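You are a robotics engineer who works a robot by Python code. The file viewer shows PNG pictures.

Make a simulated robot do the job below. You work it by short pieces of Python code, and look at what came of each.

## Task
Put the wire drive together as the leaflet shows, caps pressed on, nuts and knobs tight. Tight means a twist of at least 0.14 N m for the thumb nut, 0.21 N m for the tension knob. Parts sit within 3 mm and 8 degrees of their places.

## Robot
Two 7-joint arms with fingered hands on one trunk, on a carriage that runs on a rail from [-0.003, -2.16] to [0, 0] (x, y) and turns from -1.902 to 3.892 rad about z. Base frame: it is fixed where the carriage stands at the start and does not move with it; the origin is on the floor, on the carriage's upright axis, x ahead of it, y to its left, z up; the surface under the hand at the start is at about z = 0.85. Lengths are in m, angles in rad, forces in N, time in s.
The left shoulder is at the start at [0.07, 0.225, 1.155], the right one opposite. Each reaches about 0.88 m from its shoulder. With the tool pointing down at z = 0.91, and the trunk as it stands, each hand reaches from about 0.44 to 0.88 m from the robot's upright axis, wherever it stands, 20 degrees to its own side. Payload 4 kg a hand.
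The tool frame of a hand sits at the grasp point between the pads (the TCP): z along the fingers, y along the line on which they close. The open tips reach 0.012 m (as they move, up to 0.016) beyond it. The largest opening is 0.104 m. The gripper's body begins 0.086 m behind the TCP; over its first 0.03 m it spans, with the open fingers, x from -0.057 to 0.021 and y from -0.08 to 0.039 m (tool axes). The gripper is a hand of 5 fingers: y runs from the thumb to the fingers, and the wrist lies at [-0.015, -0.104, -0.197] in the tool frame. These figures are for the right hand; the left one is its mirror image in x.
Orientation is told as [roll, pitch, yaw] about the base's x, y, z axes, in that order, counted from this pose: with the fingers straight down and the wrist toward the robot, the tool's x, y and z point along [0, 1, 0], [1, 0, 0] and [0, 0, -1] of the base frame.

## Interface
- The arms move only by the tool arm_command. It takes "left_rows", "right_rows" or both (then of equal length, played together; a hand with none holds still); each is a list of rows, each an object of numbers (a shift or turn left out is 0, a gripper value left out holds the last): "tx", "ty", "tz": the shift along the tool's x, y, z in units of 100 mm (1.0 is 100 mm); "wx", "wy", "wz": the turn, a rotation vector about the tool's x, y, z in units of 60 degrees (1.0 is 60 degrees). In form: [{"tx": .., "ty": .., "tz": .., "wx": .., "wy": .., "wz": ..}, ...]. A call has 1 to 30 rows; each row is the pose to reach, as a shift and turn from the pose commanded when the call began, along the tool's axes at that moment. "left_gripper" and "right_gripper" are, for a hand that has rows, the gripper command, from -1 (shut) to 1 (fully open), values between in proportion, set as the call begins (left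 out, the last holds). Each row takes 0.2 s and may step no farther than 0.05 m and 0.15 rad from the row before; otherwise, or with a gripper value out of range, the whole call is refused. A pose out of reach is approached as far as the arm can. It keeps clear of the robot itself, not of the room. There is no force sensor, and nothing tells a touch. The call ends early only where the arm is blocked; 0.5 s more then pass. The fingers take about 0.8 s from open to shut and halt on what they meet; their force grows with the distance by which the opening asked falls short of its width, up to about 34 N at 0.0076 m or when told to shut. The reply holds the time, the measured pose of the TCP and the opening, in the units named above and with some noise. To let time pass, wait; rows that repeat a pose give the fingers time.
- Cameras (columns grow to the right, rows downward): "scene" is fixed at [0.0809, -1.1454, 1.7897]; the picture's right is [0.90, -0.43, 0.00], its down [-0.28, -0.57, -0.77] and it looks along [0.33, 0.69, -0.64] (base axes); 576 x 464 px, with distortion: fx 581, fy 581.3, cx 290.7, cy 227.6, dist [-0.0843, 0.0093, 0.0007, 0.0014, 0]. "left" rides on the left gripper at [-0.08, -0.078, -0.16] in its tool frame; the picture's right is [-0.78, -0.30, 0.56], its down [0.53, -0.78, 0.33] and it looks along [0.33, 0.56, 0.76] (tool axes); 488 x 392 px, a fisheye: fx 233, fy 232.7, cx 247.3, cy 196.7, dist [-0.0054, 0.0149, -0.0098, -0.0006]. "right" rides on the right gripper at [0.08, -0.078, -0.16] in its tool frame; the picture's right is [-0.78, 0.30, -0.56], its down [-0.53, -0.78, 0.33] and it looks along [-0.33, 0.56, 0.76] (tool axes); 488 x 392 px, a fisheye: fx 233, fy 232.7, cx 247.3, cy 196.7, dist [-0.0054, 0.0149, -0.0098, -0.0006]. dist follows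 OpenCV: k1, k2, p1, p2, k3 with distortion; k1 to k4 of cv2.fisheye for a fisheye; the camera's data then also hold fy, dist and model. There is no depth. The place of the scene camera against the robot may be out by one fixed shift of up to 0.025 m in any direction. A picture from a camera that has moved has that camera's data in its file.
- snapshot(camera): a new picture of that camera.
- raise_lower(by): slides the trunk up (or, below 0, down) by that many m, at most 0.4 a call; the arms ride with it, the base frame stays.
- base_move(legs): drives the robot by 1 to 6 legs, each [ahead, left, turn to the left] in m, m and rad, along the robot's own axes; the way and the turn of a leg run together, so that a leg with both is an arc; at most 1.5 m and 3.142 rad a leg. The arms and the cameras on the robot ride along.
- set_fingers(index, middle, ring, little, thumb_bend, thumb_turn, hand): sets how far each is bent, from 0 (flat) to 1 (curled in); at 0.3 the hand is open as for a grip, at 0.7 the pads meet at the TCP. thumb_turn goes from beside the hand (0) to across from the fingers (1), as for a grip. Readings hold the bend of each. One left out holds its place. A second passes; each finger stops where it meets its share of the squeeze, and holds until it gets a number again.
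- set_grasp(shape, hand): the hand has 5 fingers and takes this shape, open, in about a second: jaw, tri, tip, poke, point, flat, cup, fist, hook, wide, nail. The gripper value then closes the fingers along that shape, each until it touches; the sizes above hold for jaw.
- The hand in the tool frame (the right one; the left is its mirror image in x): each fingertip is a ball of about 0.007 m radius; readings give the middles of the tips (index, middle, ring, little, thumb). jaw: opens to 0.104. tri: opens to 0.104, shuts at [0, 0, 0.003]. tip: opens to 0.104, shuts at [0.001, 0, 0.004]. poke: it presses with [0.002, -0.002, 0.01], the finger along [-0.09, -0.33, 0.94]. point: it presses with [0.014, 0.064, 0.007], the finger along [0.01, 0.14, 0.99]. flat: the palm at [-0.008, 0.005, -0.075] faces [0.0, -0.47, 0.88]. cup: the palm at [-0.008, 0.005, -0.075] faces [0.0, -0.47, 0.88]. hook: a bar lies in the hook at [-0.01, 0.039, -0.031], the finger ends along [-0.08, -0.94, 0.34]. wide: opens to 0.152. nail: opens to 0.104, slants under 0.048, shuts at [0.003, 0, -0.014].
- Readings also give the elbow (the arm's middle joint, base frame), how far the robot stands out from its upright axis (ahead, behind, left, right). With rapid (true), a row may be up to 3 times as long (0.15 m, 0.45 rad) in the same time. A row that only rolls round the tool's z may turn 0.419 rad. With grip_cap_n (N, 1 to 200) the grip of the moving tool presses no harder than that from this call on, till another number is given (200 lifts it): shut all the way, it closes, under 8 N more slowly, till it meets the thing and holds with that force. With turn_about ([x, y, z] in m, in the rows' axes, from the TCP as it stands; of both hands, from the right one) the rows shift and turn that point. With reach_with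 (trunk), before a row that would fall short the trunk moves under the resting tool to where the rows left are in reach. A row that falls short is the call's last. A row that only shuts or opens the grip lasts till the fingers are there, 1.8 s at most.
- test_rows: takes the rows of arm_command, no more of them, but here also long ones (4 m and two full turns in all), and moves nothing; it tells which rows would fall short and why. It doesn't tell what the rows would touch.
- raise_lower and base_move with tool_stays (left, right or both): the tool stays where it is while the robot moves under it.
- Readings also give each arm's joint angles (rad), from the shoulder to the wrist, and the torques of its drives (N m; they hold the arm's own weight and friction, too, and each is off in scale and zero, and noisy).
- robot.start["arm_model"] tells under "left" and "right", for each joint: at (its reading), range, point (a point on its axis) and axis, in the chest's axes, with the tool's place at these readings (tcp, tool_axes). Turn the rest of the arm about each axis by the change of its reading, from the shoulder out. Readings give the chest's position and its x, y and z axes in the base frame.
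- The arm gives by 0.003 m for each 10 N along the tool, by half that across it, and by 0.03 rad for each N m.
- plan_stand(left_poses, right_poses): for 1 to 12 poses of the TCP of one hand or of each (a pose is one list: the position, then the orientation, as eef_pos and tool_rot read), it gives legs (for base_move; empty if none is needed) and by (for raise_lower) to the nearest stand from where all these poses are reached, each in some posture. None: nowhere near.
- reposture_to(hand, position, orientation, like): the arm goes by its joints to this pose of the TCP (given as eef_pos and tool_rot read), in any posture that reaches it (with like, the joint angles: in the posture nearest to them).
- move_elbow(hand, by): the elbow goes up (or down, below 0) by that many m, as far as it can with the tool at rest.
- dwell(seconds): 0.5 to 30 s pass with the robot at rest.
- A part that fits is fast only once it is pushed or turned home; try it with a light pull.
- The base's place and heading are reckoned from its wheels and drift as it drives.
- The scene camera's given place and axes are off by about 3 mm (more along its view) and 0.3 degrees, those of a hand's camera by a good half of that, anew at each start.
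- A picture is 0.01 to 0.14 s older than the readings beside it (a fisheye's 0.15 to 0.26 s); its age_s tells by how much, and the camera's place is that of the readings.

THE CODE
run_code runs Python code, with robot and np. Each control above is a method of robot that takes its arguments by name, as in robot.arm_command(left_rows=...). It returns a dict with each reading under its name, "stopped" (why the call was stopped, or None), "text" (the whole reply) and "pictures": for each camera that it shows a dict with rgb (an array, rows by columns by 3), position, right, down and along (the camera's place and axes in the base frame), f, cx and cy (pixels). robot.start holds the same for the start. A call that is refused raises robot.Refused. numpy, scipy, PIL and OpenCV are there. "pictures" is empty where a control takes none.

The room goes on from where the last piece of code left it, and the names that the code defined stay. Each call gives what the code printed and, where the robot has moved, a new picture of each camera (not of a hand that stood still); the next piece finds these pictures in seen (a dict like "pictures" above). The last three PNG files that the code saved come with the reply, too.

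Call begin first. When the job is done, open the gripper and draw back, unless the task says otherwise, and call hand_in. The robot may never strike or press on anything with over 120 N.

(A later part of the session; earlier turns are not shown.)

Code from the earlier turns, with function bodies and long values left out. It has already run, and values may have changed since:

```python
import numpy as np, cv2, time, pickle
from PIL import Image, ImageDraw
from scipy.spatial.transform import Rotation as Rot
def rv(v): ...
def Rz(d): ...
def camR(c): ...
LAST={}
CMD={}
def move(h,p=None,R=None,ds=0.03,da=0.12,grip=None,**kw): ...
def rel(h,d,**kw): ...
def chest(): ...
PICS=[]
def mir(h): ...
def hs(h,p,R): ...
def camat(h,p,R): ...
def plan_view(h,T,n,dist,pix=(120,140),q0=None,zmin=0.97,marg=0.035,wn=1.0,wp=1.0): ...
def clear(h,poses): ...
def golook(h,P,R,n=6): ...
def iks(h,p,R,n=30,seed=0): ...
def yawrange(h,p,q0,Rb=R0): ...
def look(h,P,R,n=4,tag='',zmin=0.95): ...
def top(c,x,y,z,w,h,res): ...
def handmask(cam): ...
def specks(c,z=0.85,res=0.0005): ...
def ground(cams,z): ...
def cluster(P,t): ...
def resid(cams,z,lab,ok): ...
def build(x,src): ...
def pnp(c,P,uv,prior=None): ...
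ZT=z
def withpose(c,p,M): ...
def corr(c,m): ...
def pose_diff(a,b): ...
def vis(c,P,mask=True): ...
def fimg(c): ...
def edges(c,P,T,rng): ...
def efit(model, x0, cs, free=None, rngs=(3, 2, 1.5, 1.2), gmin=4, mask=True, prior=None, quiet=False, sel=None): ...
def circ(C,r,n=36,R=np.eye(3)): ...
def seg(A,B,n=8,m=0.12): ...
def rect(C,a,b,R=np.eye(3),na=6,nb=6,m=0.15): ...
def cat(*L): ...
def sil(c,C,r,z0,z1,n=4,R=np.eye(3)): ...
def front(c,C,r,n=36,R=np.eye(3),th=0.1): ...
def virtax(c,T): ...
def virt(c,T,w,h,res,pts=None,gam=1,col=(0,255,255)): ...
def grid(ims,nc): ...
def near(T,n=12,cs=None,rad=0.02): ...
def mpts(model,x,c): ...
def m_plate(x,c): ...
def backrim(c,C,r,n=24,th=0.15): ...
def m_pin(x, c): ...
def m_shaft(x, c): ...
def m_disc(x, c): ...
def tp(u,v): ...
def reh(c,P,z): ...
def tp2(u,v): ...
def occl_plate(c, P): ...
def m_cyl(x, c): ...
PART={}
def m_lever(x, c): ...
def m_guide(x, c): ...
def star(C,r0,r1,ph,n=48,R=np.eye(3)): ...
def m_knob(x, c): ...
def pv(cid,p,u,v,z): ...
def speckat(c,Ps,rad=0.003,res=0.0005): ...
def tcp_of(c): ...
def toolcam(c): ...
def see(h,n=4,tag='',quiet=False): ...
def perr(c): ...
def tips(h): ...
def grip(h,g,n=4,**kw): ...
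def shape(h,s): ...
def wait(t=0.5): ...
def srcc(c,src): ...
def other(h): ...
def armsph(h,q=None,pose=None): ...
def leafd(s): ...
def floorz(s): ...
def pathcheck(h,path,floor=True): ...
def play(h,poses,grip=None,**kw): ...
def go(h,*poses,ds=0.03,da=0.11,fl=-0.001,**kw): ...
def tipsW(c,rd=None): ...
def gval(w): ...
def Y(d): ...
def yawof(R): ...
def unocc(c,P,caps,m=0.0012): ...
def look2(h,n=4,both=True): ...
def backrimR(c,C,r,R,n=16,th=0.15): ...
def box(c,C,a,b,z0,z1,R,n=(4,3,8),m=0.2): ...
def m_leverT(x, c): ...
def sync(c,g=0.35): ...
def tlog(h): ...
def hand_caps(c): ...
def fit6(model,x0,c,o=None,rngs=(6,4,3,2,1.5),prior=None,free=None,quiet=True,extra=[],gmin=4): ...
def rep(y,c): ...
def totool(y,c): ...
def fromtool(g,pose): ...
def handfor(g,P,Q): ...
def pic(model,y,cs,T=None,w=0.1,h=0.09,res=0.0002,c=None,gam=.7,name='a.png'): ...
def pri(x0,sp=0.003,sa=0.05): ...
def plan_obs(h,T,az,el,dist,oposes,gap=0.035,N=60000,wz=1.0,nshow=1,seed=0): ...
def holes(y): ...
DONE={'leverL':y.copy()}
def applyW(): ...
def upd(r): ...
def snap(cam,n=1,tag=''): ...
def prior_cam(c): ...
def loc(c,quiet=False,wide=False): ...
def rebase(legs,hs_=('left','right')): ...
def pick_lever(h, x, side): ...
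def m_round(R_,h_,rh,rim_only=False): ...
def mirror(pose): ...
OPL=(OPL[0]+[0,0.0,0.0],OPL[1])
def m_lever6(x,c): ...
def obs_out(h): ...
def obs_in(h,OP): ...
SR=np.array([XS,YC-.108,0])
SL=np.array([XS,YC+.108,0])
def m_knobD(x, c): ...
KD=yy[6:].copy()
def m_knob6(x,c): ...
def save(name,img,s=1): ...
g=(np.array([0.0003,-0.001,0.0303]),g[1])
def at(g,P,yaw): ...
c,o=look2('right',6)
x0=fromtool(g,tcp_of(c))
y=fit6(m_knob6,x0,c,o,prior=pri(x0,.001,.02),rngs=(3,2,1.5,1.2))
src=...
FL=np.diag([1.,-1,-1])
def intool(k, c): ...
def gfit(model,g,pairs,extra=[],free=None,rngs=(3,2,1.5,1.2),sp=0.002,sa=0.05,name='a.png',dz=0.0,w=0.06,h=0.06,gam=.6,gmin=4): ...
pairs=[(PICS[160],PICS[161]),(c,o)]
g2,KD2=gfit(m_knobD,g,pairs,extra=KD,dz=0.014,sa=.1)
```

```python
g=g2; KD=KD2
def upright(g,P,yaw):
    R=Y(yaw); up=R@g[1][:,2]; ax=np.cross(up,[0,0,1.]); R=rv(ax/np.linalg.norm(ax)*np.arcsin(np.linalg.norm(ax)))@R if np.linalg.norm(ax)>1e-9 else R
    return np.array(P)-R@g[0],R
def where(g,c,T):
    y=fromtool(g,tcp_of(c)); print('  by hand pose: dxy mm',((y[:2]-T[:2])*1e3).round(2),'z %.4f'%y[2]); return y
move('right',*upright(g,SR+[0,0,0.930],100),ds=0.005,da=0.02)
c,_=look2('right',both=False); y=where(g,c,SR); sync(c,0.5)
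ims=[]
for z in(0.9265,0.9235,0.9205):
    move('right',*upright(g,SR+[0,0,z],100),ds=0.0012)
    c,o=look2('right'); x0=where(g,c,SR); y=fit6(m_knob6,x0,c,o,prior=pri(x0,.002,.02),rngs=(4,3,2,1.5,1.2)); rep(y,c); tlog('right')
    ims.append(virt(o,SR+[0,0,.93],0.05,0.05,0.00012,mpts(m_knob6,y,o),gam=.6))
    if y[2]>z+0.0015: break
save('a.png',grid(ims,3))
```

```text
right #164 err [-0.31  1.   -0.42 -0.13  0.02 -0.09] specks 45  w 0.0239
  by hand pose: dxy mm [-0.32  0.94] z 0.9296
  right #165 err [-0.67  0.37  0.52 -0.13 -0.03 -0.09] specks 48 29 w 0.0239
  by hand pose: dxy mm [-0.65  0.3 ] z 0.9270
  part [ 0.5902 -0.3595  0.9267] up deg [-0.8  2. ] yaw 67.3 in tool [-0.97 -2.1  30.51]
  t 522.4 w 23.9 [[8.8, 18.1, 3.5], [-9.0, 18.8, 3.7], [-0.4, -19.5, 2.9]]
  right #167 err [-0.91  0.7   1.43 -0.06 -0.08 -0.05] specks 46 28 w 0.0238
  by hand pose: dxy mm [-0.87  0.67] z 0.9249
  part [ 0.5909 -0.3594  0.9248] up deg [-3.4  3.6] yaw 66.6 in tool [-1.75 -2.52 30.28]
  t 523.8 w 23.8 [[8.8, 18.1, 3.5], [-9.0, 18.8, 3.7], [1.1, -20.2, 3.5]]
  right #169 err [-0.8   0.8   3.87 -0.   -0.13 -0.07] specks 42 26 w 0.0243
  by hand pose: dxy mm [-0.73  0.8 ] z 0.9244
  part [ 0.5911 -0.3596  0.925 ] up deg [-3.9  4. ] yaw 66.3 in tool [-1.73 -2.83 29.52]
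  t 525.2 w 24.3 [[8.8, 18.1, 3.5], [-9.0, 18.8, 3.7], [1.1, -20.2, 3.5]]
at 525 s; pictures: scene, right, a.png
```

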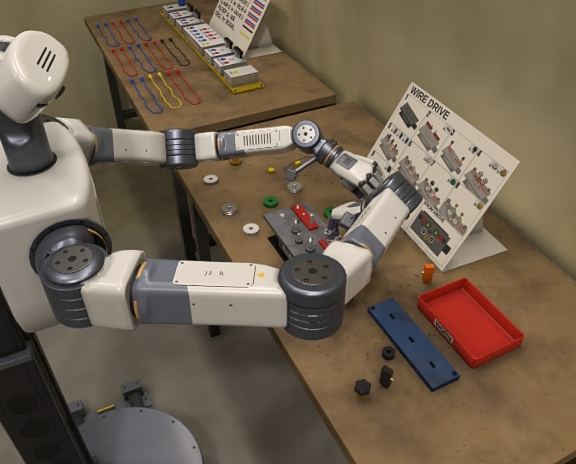

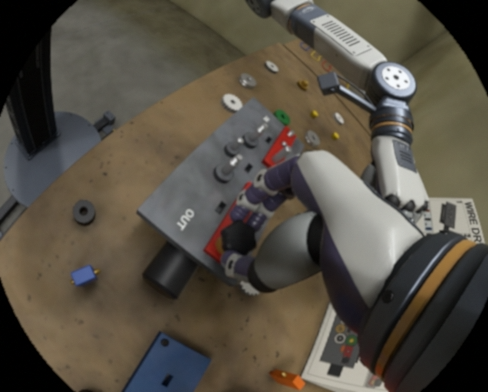

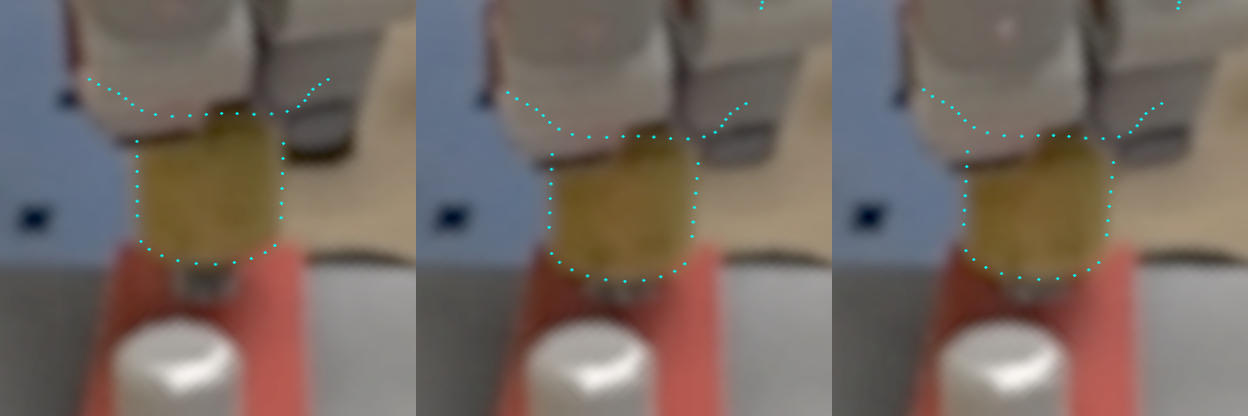

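```python
rel('right',[0.0010,-0.0011,0.0028],ds=0.002)
c,o=look2('right'); y=fit6(m_knob6,y,c,o,prior=pri(y,.002,.05),rngs=(4,3,2,1.5,1.2)); rep(y,c)
def turn(h,C,deg,dz=0,da=0.1,**kw):
    p,R=CMD[h]; n=int(np.ceil(abs(np.radians(deg))/da)); C=np.r_[C[:2],0]
    return play(h,[(C+Rz(deg*i/n)@(p-C)+[0,0,dz*i/n],Rz(deg*i/n)@R) for i in range(1,n+1)],**kw)
ims=[virt(o,SR+[0,0,.935],0.05,0.05,0.00013,mpts(m_knob6,y,o),gam=.6)]
for i in range(3):
    gg=totool(y,c); turn('right',SR,-33,da=0.06)
    c,o=look2('right'); x0=fromtool(gg,tcp_of(c)); y=fit6(m_knob6,x0,c,o,prior=pri(x0,.002,.05),rngs=(4,3,2,1.5,1.2)); rep(y,c); print(LAST['right_joint torques'])
    ims.append(virt(o,SR+[0,0,.935],0.05,0.05,0.00013,mpts(m_knob6,y,o),gam=.6))
save('a.png',grid(ims,4))
```

```text
right #171 err [-1.78  1.57  1.63 -0.05 -0.04  0.02] specks 43 27 w 0.0243
  part [ 0.591  -0.3596  0.925 ] up deg [-3.8  3.8] yaw 65.8 in tool [-1.72 -2.41 30.09]
  right #173 err [-0.58  1.63  1.67  0.27 -0.1   0.16] specks 43 27 w 0.0243
  part [ 0.5907 -0.36    0.9248] up deg [-2.2  4.3] yaw 32.4 in tool [-1.7  -2.08 30.36]
[16.91, 2.92, 6.88, -2.12, -0.48, 0.47, -0.07]
  right #175 err [ 0.63  0.54  1.49  0.26 -0.2  -0.04] specks 48 26 w 0.0227
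  part [ 0.5904 -0.3587  0.9249] up deg [-0.1  1.8] yaw 5.4 in tool [ 0.22 -0.62 30.16]
[15.35, 0.37, 5.93, -1.64, -0.38, 0.0, -0.05]
  right #177 err [ 0.81 -0.81  0.95  0.15 -0.16  0.12] specks 72 30 w 0.0209
  part [ 0.5904 -0.3591  0.9249] up deg [0.4 1.9] yaw -19.1 in tool [ 0.79 -0.56 29.7 ]
[15.32, -0.24, 6.81, -1.32, -0.54, 0.45, 0.04]
at 535 s; pictures: scene, right, a.png
```

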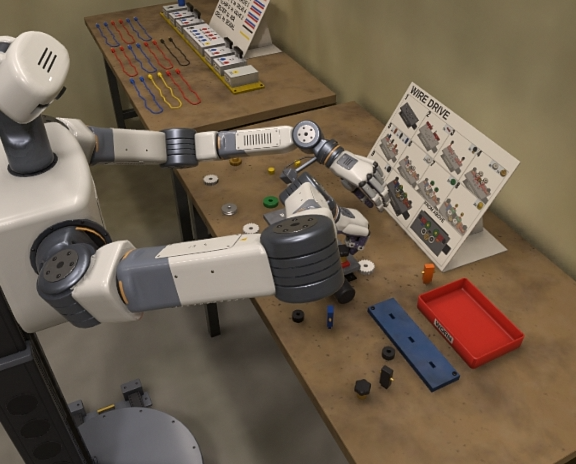

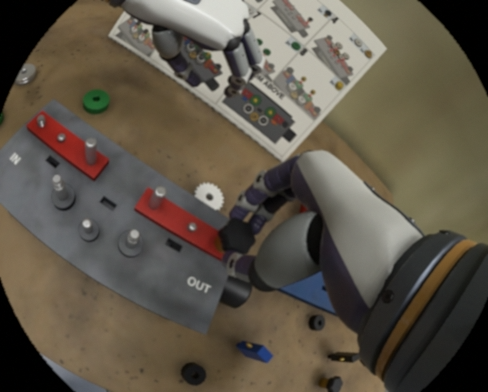

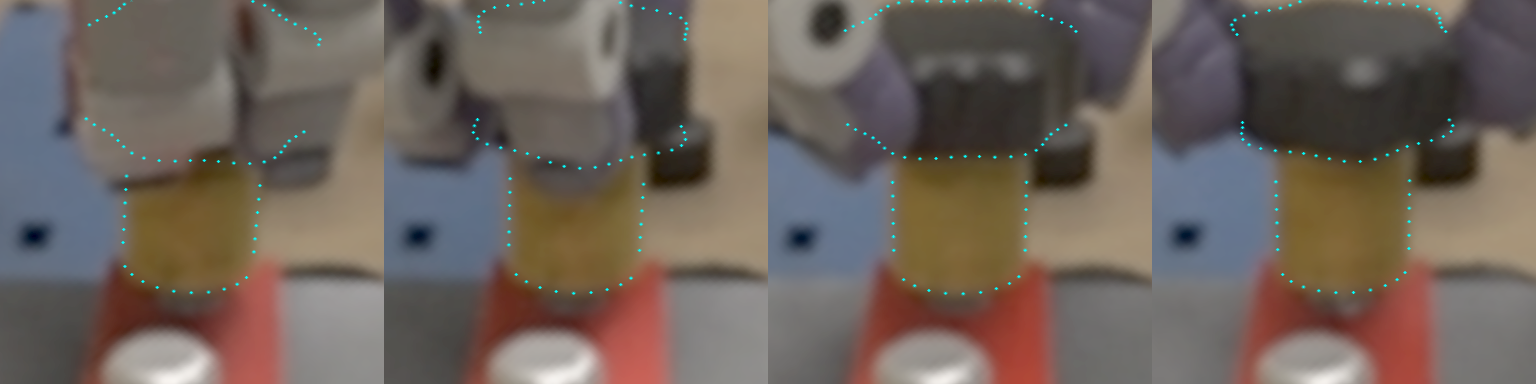

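```python
gg=totool(y,c)
rel('right',[0,0,0.0025],ds=0.001)
c,o=look2('right'); y=fit6(m_knob6,y,c,o,prior=pri(y,.002,.05),rngs=(4,3,2,1.5,1.2)); rep(y,c)
pic(m_knob6,y,[c,o],T=y[:3]+[0,0,.014],w=0.06,h=0.06,res=0.00013,c=c,gam=.6)
```

```text
right #179 err [ 0.71 -0.75 -1.2   0.11 -0.07  0.18] specks 68 28 w 0.0222
  part [ 0.5903 -0.3592  0.9247] up deg [0.9 2. ] yaw -18.3 in tool [ 0.7  -0.52 30.2 ]
at 537 s; pictures: scene, a.png
```

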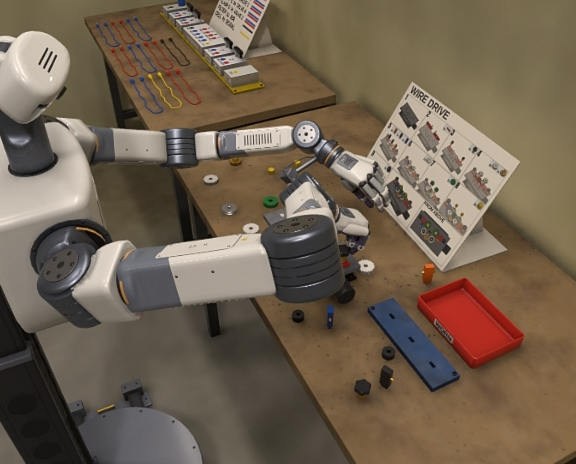

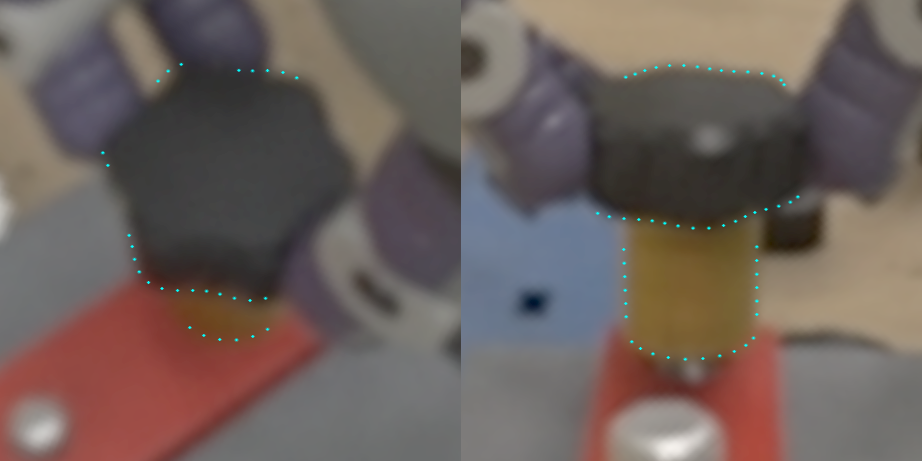

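```python
def knobfit(S_,z,yaw,c,o,rngs=(3,2,1.5,1.2)):
    best=None
    x0=np.r_[S_[:2],z,0,0,np.radians(yaw)]
    y=fit6(m_knob6,x0,c,o,free=[2,5],rngs=rngs); return y[2],np.degrees(y[5]),y
def kstroke(h,S_,z,kyaw,force,deg=120,top=135,pitch=0.0,obs=True):
    # regrip with the thumb on a flat and turn clockwise
    yaw=top-((top-(kyaw+30))%60)
    grip(h,gval(0.042),n=2)
    p,R=CMD[h]; y0=yawof(R); n=int(abs(yaw-y0)/8)+1; path=[]
    for i in range(1,n+1):
        R=Y(y0+(yaw-y0)*i/n); path.append((S_+[0,0,z+0.0300]+R[:,1]*0.0008,R))
    play(h,path)
    grip(h,-1,n=1,grip_cap_n=force); wait(0.6); w0=LAST[h+'_gripper_width']
    turn(h,S_,-deg,dz=-pitch*deg/360,da=0.08)
    c,o=look2(h,both=obs); z2,k2,y=knobfit(S_,z-pitch*deg/360,kyaw-deg+4,c,o,rngs=(4,3,2,1.5,1.2))
    print('   stroke: z %.4f -> %.4f  knob turned %.1f of %d  w0 %.4f'%(z,z2,kyaw-k2,deg,w0),LAST[h+'_joint torques'][4:])
    return z2,k2,y,c,o
kz,ky,y=knobfit(SR,0.9248,-18.3,c,o); print(kz,ky); ims=[]
for i in range(3):
    kz,ky,y,c,o=kstroke('right',SR,kz,ky,15)
    ims+=[virt(k,SR+[0,0,.938],0.05,0.05,0.0002,mpts(m_knob6,y,k),gam=.6) for k in(c,o)]
save('a.png',grid(ims,6))
```

```text
0.924657250002215 -16.314609966353505
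  right #181 err [ 0.13  0.27  0.27  0.45 -0.09 -0.16] specks 71 27 w 0.0223
   stroke: z 0.9247 -> 0.9243  knob turned 118.9 of 120  w0 0.0222 [-0.86, -0.26, -0.12]
  right #183 err [ 0.75 -0.64  0.01  0.28 -0.01  0.05] specks 65 29 w 0.0209
   stroke: z 0.9243 -> 0.9236  knob turned 121.1 of 120  w0 0.0205 [-0.5, 0.13, -0.04]
  right #185 err [-0.23 -0.58 -0.23  0.13 -0.01  0.04] specks 73 27 w 0.0229
   stroke: z 0.9236 -> 0.9233  knob turned 118.3 of 120  w0 0.0228 [-1.08, 0.33, 0.01]
at 579 s; pictures: scene, right, a.png
```

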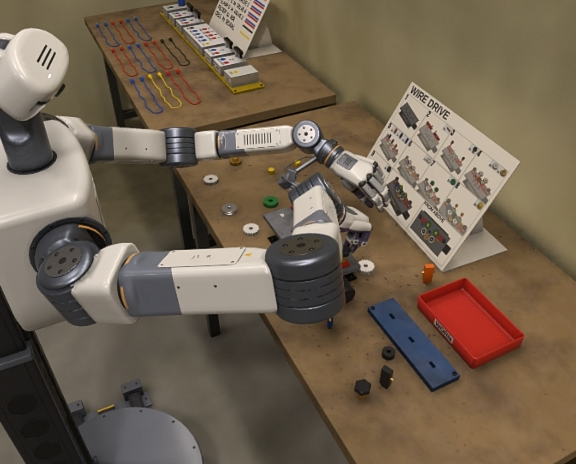

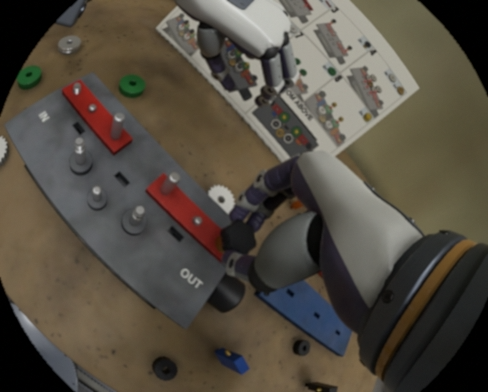

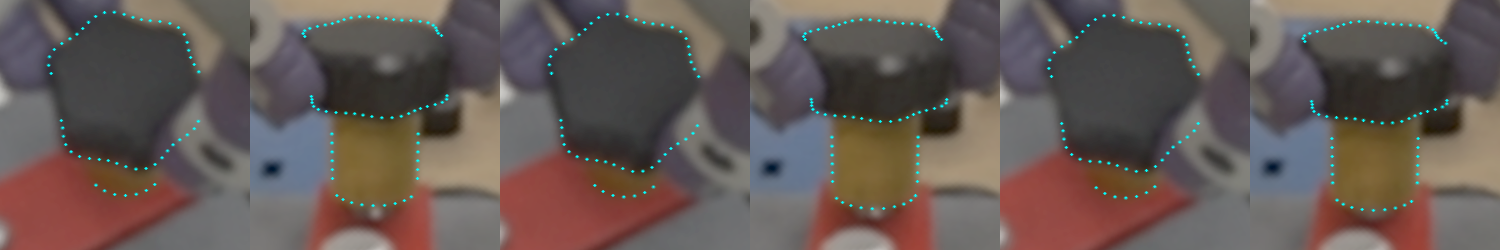

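```python
for i in range(9):
    k0=ky; kz,ky,y,c,o=kstroke('right',SR,kz,ky,15,pitch=0.0014)
    if k0-ky<112 or kz<0.9199: break
pic(m_knob6,y,[c,o],T=y[:3]+[0,0,.014],w=0.06,h=0.06,res=0.00016,c=c,gam=.6)
```

```text
right #187 err [-1.22 -1.15  0.45 -0.05 -0.14  0.  ] specks 44 27 w 0.0199
   stroke: z 0.9233 -> 0.9224  knob turned 111.4 of 120  w0 0.0222 [-1.37, 0.41, 0.21]
at 591 s; pictures: scene, right, a.png
```

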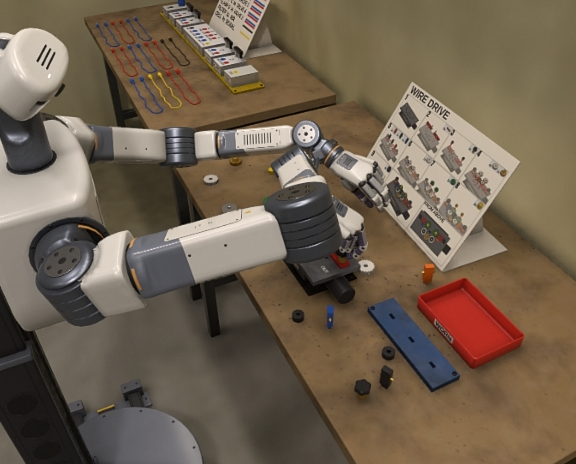

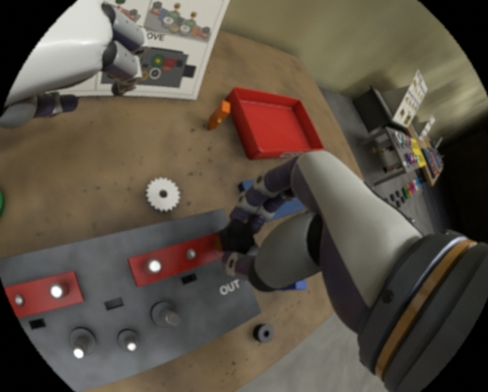

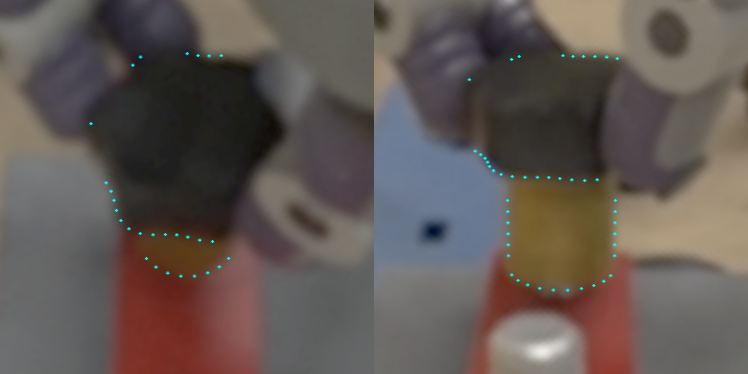

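```python
for i in range(8):
    k0=ky; kz,ky,y,c,o=kstroke('right',SR,kz,ky,20,pitch=0.0015,top=155)
    if k0-ky<105 or kz<0.9199: break
pic(m_knob6,y,[c,o],T=y[:3]+[0,0,.014],w=0.06,h=0.06,res=0.00016,c=c,gam=.6)
```

```text
right #189 err [ 0.66 -1.01  0.1   0.25 -0.11  0.05] specks 59 25 w 0.0193
   stroke: z 0.9224 -> 0.9223  knob turned 121.7 of 120  w0 0.0201 [-0.43, 0.63, 0.01]
  right #191 err [ 0.18 -0.99  0.42  0.24  0.04  0.17] specks 59 28 w 0.0199
   stroke: z 0.9223 -> 0.9219  knob turned 108.6 of 120  w0 0.0210 [-0.51, 0.96, 0.12]
  right #193 err [-0.76  0.92  0.2   0.34 -0.07 -0.06] specks 50 28 w 0.0202
   stroke: z 0.9219 -> 0.9214  knob turned 128.8 of 120  w0 0.0208 [-0.84, 0.53, -0.1]
  right #195 err [-0.01 -0.36  0.65  0.08 -0.14 -0.03] specks 58 25 w 0.021
   stroke: z 0.9214 -> 0.9209  knob turned 117.2 of 120  w0 0.0205 [-0.41, 0.62, 0.04]
  right #197 err [ 0.53 -1.89  0.37  0.35  0.02 -0.08] specks 52 29 w 0.0182
   stroke: z 0.9209 -> 0.9207  knob turned 111.5 of 120  w0 0.0197 [-0.07, 1.24, 0.16]
  right #199 err [-0.98 -0.47 -0.14 -0.12  0.16  0.03] specks 47 28 w 0.0216
   stroke: z 0.9207 -> 0.9203  knob turned 114.5 of 120  w0 0.0223 [-1.58, -0.08, 0.14]
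  right #201 err [-0.44 -0.57  0.63  0.15 -0.19  0.15] specks 53 27 w 0.0219
   stroke: z 0.9203 -> 0.9199  knob turned 116.2 of 120  w0 0.0224 [-1.24, 0.44, 0.18]
  right #203 err [-0.41 -0.7   0.27  0.33 -0.01  0.17] specks 59 28 w 0.0187
   stroke: z 0.9199 -> 0.9197  knob turned 105.4 of 120  w0 0.0207 [-0.9, 0.56, 0.24]
at 704 s; pictures: scene, right, a.png
```

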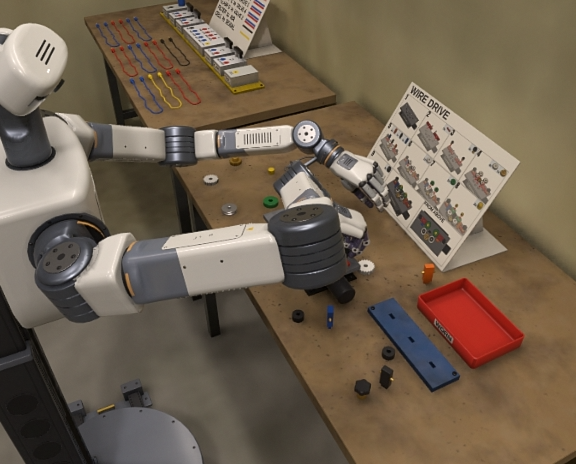

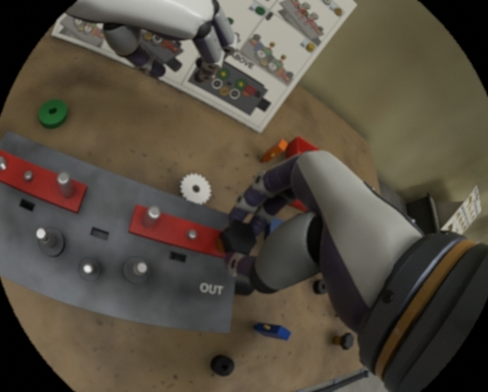

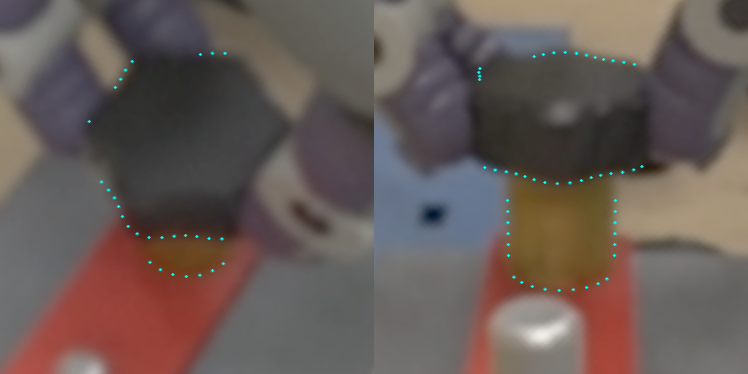

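```python
def release_torque(h,c,w=0.042):
    grip(h,gval(w),n=2); wait(0.6); c2=see(h,4,quiet=True)
    (p,R),(p2,R2)=tcp_of(c),tcp_of(c2); d=Rot.from_matrix(R@R2.T).as_rotvec()
    print('   spring-back: mm',((p-p2)*1e3).round(2),'deg',np.degrees(d).round(2),' twist %.2f N m'%(d[2]/0.03)); return d[2]/0.03,c2
def kclean(h,S_,z,kyaw,c2,obs=True):
    o=see(other(h),4,quiet=True) if obs else None
    z2,k2,y=knobfit(S_,z,kyaw,c2,o,rngs=(4,3,2,1.5,1.2)); print('   open-hand fit: z %.4f yaw %.1f'%(z2,k2)); return z2,k2,y,o
tq,c2=release_torque('right',c); kz,ky,y,o=kclean('right',SR,kz,ky,c2)
for i in range(4):
    k0=ky; kz,ky,y,c,o=kstroke('right',SR,kz,ky,25,deg=60,pitch=0.00125,top=95)
    tq,c2=release_torque('right',c); kz,ky,y,o=kclean('right',SR,kz,ky,c2); print('   => turned %.1f'%(k0-ky))
    if k0-ky<48 or tq>0.3: break
pic(m_knob6,y,[c2,o],T=y[:3]+[0,0,.014],w=0.06,h=0.06,res=0.00016,c=c2,gam=.6)
```

```text
spring-back: mm [-0.61 -0.79 -0.09] deg [-0.03 -0.13  0.08]  twist 0.05 N m
   open-hand fit: z 0.9197 yaw -1408.0
  right #207 err [ 0.06 -1.26  0.21  0.03  0.01  0.52] specks 72 26 w 0.018
   stroke: z 0.9197 -> 0.9196  knob turned 40.0 of 60  w0 0.0195 [-0.75, 0.63, 0.34]
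   spring-back: mm [-0.41 -1.1  -0.78] deg [ 0.03 -0.02  0.44]  twist 0.25 N m
   open-hand fit: z 0.9197 yaw -1446.2
   => turned 38.2
at 718 s; pictures: scene, right, a.png
```

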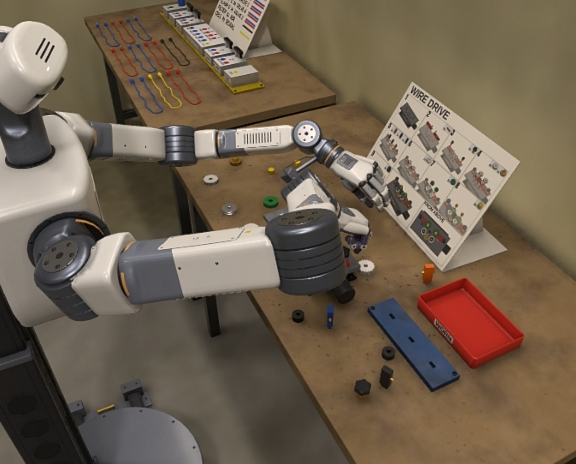

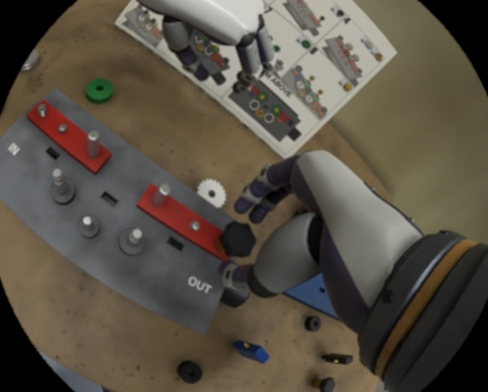

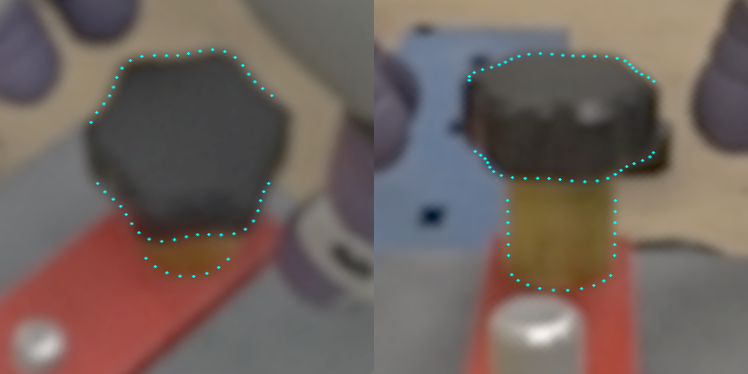

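```python
for i in range(3):
    k0=ky; kz,ky,y,c,o=kstroke('right',SR,kz,ky,34,deg=25,pitch=0.0,top=75)
    tq,c2=release_torque('right',c); kz,ky,y,o=kclean('right',SR,kz,k0-8,c2); print('   => turned %.1f'%(k0-ky))
    if tq>0.33: break
pic(m_knob6,y,[c2,o],T=y[:3]+[0,0,.014],w=0.06,h=0.06,res=0.00016,c=c2,gam=.6)
```

```text
right #211 err [ 0.81 -4.04 -1.35  0.16  0.    0.06] specks 0 27 w 0.015
   stroke: z 0.9197 -> 0.9196  knob turned 1.6 of 25  w0 0.0163 [-0.26, 1.4, 0.19]
   spring-back: mm [ 0.78 -3.44 -1.49] deg [ 0.12 -0.1   0.18]  twist 0.10 N m
   open-hand fit: z 0.9197 yaw -1446.6
   => turned 0.4
  OFF right [-3.1  2.1  0. ] deg 0.8
  right #215 err [-2.53  1.51  0.02  0.59 -0.02  0.49] specks 68 28 w 0.0154
   stroke: z 0.9197 -> 0.9199  knob turned 22.8 of 25  w0 0.0166 [-1.63, -1.2, 0.14]
   spring-back: mm [-2.53  1.89 -0.42] deg [ 0.47 -0.19  0.51]  twist 0.30 N m
   open-hand fit: z 0.9196 yaw -1468.5
   => turned 21.9
  right #219 err [-0.59  0.46 -0.07  0.31  0.03  0.38] specks 40 26 w 0.0158
   stroke: z 0.9196 -> 0.9197  knob turned -1.1 of 25  w0 0.0176 [-0.59, 0.92, 0.11]
   spring-back: mm [-0.85  0.95 -0.52] deg [ 0.1  -0.03  0.38]  twist 0.22 N m
   open-hand fit: z 0.9196 yaw -1467.0
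   => turned -1.5
at 743 s; pictures: scene, right, a.png
```

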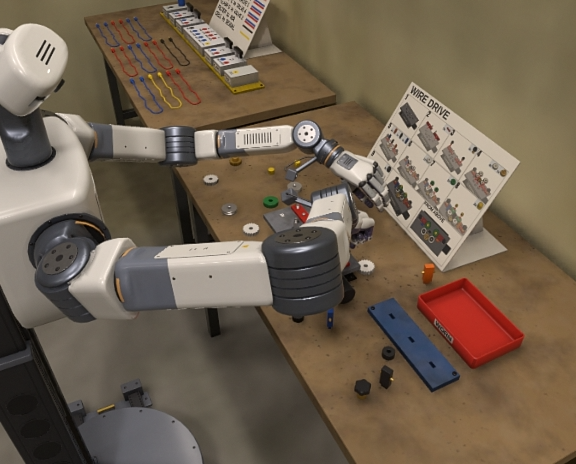

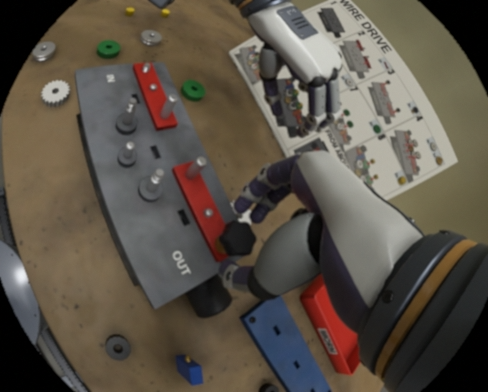

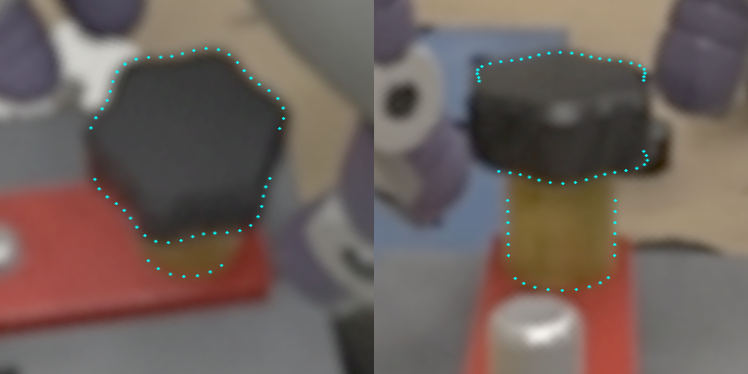

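```python
def kgrab(h,S_,z,kyaw,force,top,off=0,dz=0.030):
    yaw=top-((top-(kyaw+30+off))%60)
    p,R=CMD[h]; y0=yawof(R); n=int(abs(yaw-y0)/8)+1; path=[]
    for i in range(1,n+1):
        R=Y(y0+(yaw-y0)*i/n); path.append((S_+[0,0,z+dz]+R[:,1]*0.0003,R))
    play(h,path); wait(0.6); c0=see(h,3,quiet=True); e0=perr(c0)
    grip(h,-1,n=1,grip_cap_n=force); wait(0.6); return e0
e0=kgrab('right',SR,kz,ky,25,95); print(e0.round(2)); k0=ky; ims=[]
for i in range(5):
    turn('right',SR,-11,da=0.05); c,o=look2('right',3); tlog('right')
    z2,ky,y=knobfit(SR,kz,ky-3,c,o); print('   knob %.1f twist~%.2f'%(k0-ky,np.radians(perr(c)[5]-e0[5])/0.03))
    ims.append(virt(c,SR+[0,0,.945],0.06,0.06,0.0002,gam=.6))
tq,c2=release_torque('right',c); kz,ky,y,o=kclean('right',SR,kz,ky,c2); print('   => turned %.1f'%(k0-ky))
save('a.png',grid(ims,5))
```

```text
[-0.17 -0.14  0.79 -0.01  0.06  0.11]
  right #224 err [ 0.27 -0.33  0.75  0.28  0.12  0.12] specks 37 28 w 0.0186
  t 749.4 w 18.6 [[8.1, 16.3, 4.2], [-8.9, 16.7, 3.4], [-2.3, -19.5, 2.8]]
   knob 4.4 twist~0.01
  right #226 err [ 0.32 -0.61  0.49  0.22 -0.07  0.33] specks 41 30 w 0.018
  t 751.2 w 18.0 [[9.6, 15.7, 2.9], [-8.8, 15.0, 3.4], [-4.2, -18.2, 1.8]]
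   knob 1.3 twist~0.13
  right #228 err [ 0.68 -1.28  0.44  0.22 -0.04  0.67] specks 48 28 w 0.0177
  t 753.4 w 17.7 [[8.2, 16.3, 3.7], [-8.8, 15.0, 3.4], [-4.2, -18.2, 1.8]]
   knob 4.0 twist~0.32
  OFF right [ 0.  -2.1  1.1] deg 1.1
  right #230 err [ 0.79 -1.22  0.36  0.35  0.07  0.93] specks 64 29 w 0.0179
  t 755.0 w 17.9 [[6.2, 16.3, 3.6], [-8.8, 15.0, 3.4], [-4.8, -17.7, 2.3]]
   knob 13.5 twist~0.48
  OFF right [-0.1 -2.   1.1] deg 1.3
  right #232 err [ 0.58 -1.07  0.41  0.38  0.02  1.04] specks 72 29 w 0.0178
  t 756.8 w 17.8 [[6.2, 16.3, 3.6], [-8.8, 15.0, 3.4], [-4.8, -17.7, 2.3]]
   knob 20.7 twist~0.54
   spring-back: mm [-0.05 -0.41 -0.1 ] deg [ 0.07 -0.08  0.96]  twist 0.56 N m
   open-hand fit: z 0.9196 yaw -1487.1
   => turned 20.1
at 759 s; pictures: scene, right, a.png
```

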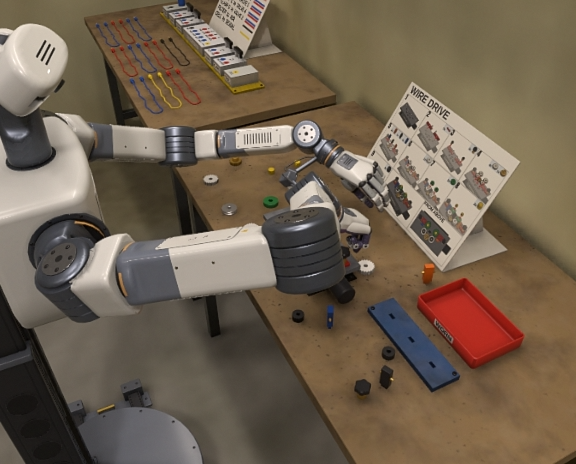

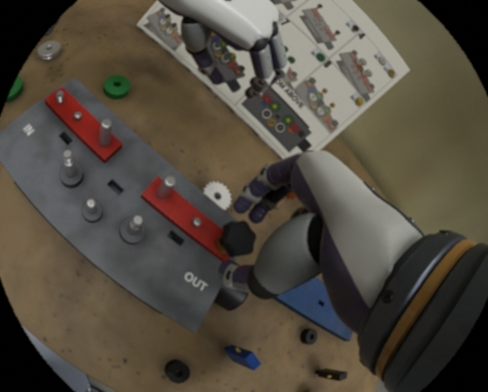

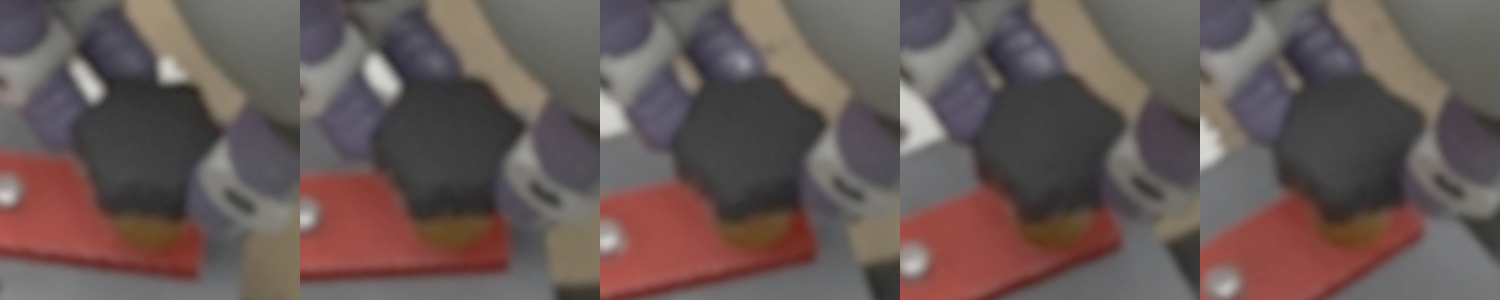

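```python
DONE['knobR']=(kz,ky)
rel('right',[0,0,0.06],ds=0.012)
OPL3=(OPL[0]+[0,0.19,0.0],OPL[1])
go('left',(CMD['left'][0]+[0,0.03,0.05],OPL[1]),(OPL3[0]+[0,0.03,0.05],OPL[1]),OPL3)
x=PART['knob2']; p=np.r_[x[:2],0]; yw=np.degrees(x[3])-30; print(yw)
go('right',([0.53,-0.55,1.01],Y(-40)),(p+[0,0,1.0],Y(yw)))
move('right',p+[0,0,0.935],ds=0.015)
c,_=look2('right',both=False); sync(c,0.6)
y=fit6(m_knob6,np.r_[x[:2],ZT,0,0,x[3]],c,free=[0,1,5],quiet=False,rngs=(3,2,1.5))
save('a.png',virt(c,x[:3]+[0,0,.02],0.14,0.12,0.0002,np.r_[mpts(m_knob6,y,c)],gam=.7))
```

```text
-101.34659810766713
  right #236 err [ 0.69 -0.4  -0.02  0.11 -0.04 -0.07] specks 14  w 0.0428
  fit [ 0.4774 -0.6317  0.8502  0.      0.     -1.2687] n 45 views 1 mad 0.24
at 769 s; pictures: scene, right, left, a.png
```

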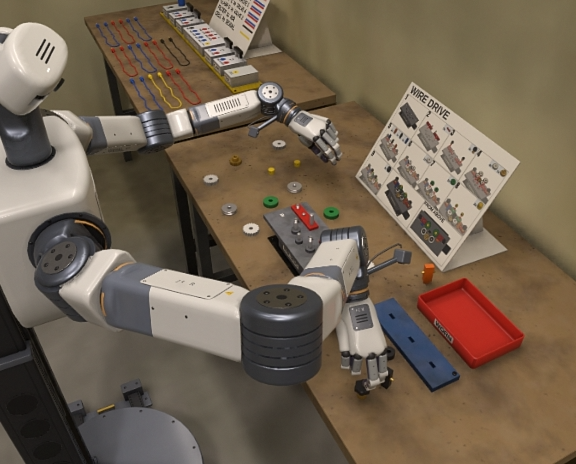

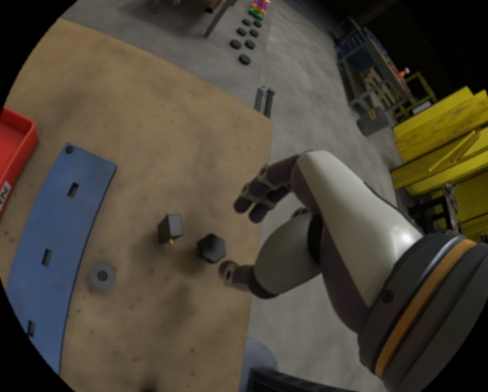

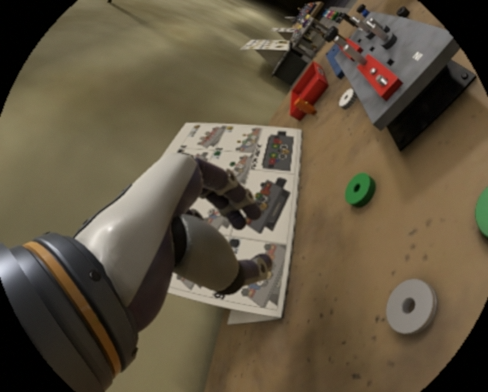

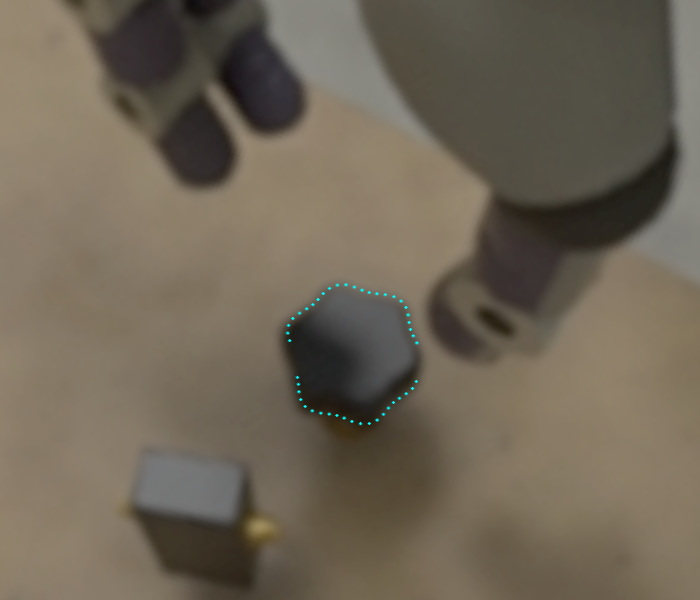

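```python
Rg=CMD['right'][1]; gp=np.r_[x[:2],0]+Rg[:,1]*0.0003
move('right',gp+[0,0,0.895],ds=0.01); move('right',gp+[0,0,0.8805],ds=0.005)
grip('right',-1,n=1,grip_cap_n=7); wait(1.5); tlog('right')
c1,_=look2('right',both=False); x0=np.r_[x[:2],ZT,0,0,x[3]]; y1=fit6(m_knob6,x0,c1,free=[0,1,5],rngs=(3,2,1.5)); rep(y1,c1); g=totool(y1,c1)
rel('right',[0,0,0.02],ds=0.004); rel('right',[0,0,0.11],ds=0.015); tlog('right')
go('right',([0.54,-0.45,1.02],Y(-30)),(SL+[0,0,1.02],Y(10)),ds=0.025,da=0.08); move('right',SL+[0,0,0.972],ds=0.01)
p1=look2('right',6); sync(p1[0],0.5)
go('right',at(g,SL+[0,0,0.94],95),ds=0.02,da=0.1,fl=-0.03)
p2=look2('right',6); sync(p2[0],0.5)
g,_=gfit(m_knob6,g,[p1,p2],dz=0.014,sa=.1,rngs=(4,3,2,1.5,1.2))
```

```text
t 774.4 w 22.5 [[9.0, 17.1, 3.5], [-8.6, 18.0, 3.9], [-0.6, -20.9, 3.0]]
  right #237 err [ 0.12  0.25  0.   -0.02 -0.13  0.01] specks 11  w 0.0225
  part [ 0.4781 -0.6304  0.8502] up deg [ 0. -0.] yaw -68.2 in tool [-0.36 -1.75 30.35]
  t 778.2 w 22.5 [[9.0, 17.1, 3.5], [-8.6, 18.0, 3.9], [-0.6, -20.9, 3.0]]
  right #238 err [-0.16  0.07 -1.22  0.22 -0.19 -0.01] specks 57 37 w 0.0227
  right #240 err [-0.42  0.82  0.28 -0.26 -0.    0.01] specks 31 35 w 0.0224
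  g [-1.27 -1.4  30.19] up(tool x,y) deg [ 3.6 -0.1] spin 57.1 []
at 791 s; pictures: scene, right, a.png
```

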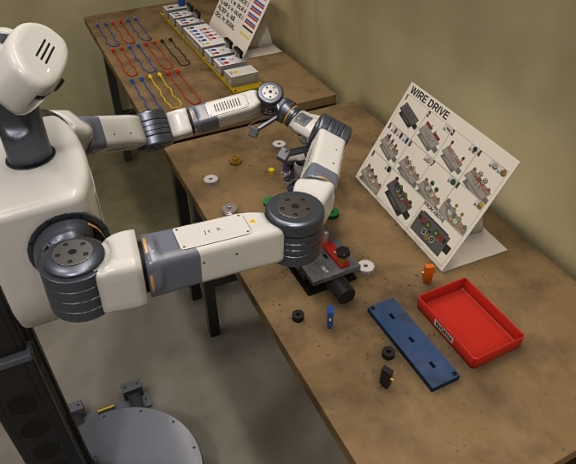

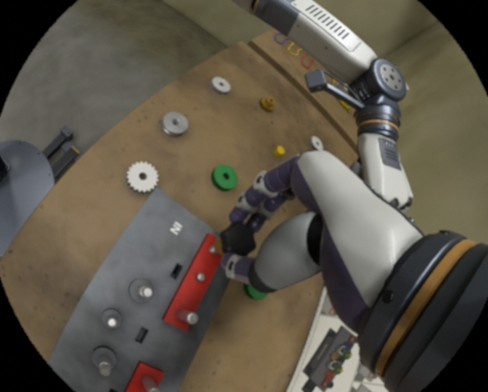

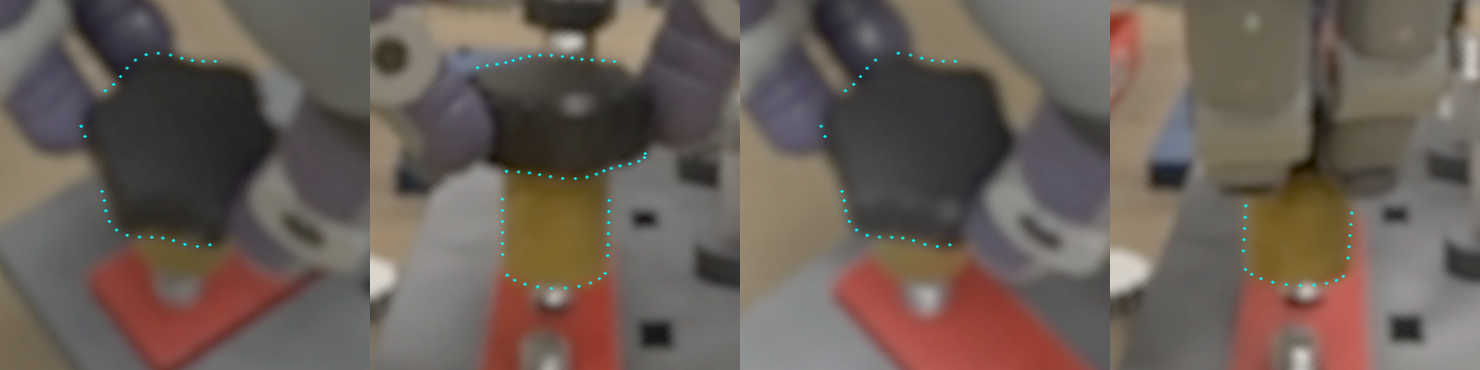

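```python
move('right',*upright(g,SL+[0,0,0.930],95),ds=0.004,da=0.02)
c,_=look2('right',both=False); y=where(g,c,SL); sync(c,0.5); ims=[]
for z in(0.9265,0.9238):
    move('right',*upright(g,SL+[0,0,z],95),ds=0.0012)
    c,o=look2('right'); x0=where(g,c,SL); y=fit6(m_knob6,x0,c,o,prior=pri(x0,.002,.02),rngs=(4,3,2,1.5,1.2)); rep(y,c)
    assert y[2]<z+0.0018
ims.append(virt(o,SL+[0,0,.935],0.05,0.05,0.00013,mpts(m_knob6,y,o),gam=.6))
for i in range(3):
    gg=totool(y,c); turn('right',SL,-35,da=0.06)
    c,o=look2('right'); x0=fromtool(gg,tcp_of(c)); y=fit6(m_knob6,x0,c,o,prior=pri(x0,.002,.05),rngs=(4,3,2,1.5,1.2)); rep(y,c)
    ims.append(virt(o,SL+[0,0,.935],0.05,0.05,0.00013,mpts(m_knob6,y,o),gam=.6))
rel('right',[0,0,0.0022],ds=0.001)
c,o=look2('right'); y=fit6(m_knob6,y,c,o,prior=pri(y,.002,.05),rngs=(4,3,2,1.5,1.2)); rep(y,c)
save('a.png',grid(ims,4))
```

```text
right #242 err [-0.32 -0.47  0.29 -0.02  0.04  0.01] specks 29  w 0.0224
  by hand pose: dxy mm [-0.33 -0.48] z 0.9303
  right #243 err [-0.06 -0.02  0.09 -0.03  0.04  0.  ] specks 29 39 w 0.0219
  by hand pose: dxy mm [-0.08 -0.03] z 0.9266
  part [ 0.591  -0.1435  0.9261] up deg [0.1 1.2] yaw 128.0 in tool [-2.03 -2.03 30.6 ]
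  right #245 err [-0.19  0.09  1.55 -0.02  0.04  0.01] specks 24 34 w 0.0219
  by hand pose: dxy mm [-0.21  0.08] z 0.9254
  part [ 0.5916 -0.142   0.9256] up deg [-4.2 -0. ] yaw 127.9 in tool [-2.86 -0.75 29.87]
  right #247 err [ 0.38 -0.17  0.54  0.05 -0.04  0.11] specks 44 39 w 0.0233
  part [ 0.5916 -0.142   0.9254] up deg [-3.1 -0.3] yaw 99.5 in tool [-1.51 -0.05 29.08]
  right #249 err [ 0.36 -0.76  0.93  0.17  0.3   0.03] specks 60 39 w 0.022
  part [ 0.59   -0.1441  0.9249] up deg [1.4 2.6] yaw 64.9 in tool [-1.54 -2.1  30.05]
  right #251 err [ 0.15 -0.96  0.58  0.29  0.15  0.12] specks 59 38 w 0.0223
  part [ 0.5903 -0.1438  0.9248] up deg [0.5 2.1] yaw 30.7 in tool [-1.3  -1.46 29.81]
  right #253 err [ 0.03 -1.06 -1.16  0.27  0.16  0.15] specks 60 36 w 0.0215
  part [ 0.5904 -0.1437  0.9248] up deg [0.3 2.1] yaw 31.2 in tool [-1.15 -1.22 30.2 ]
at 807 s; pictures: scene, right, a.png
```

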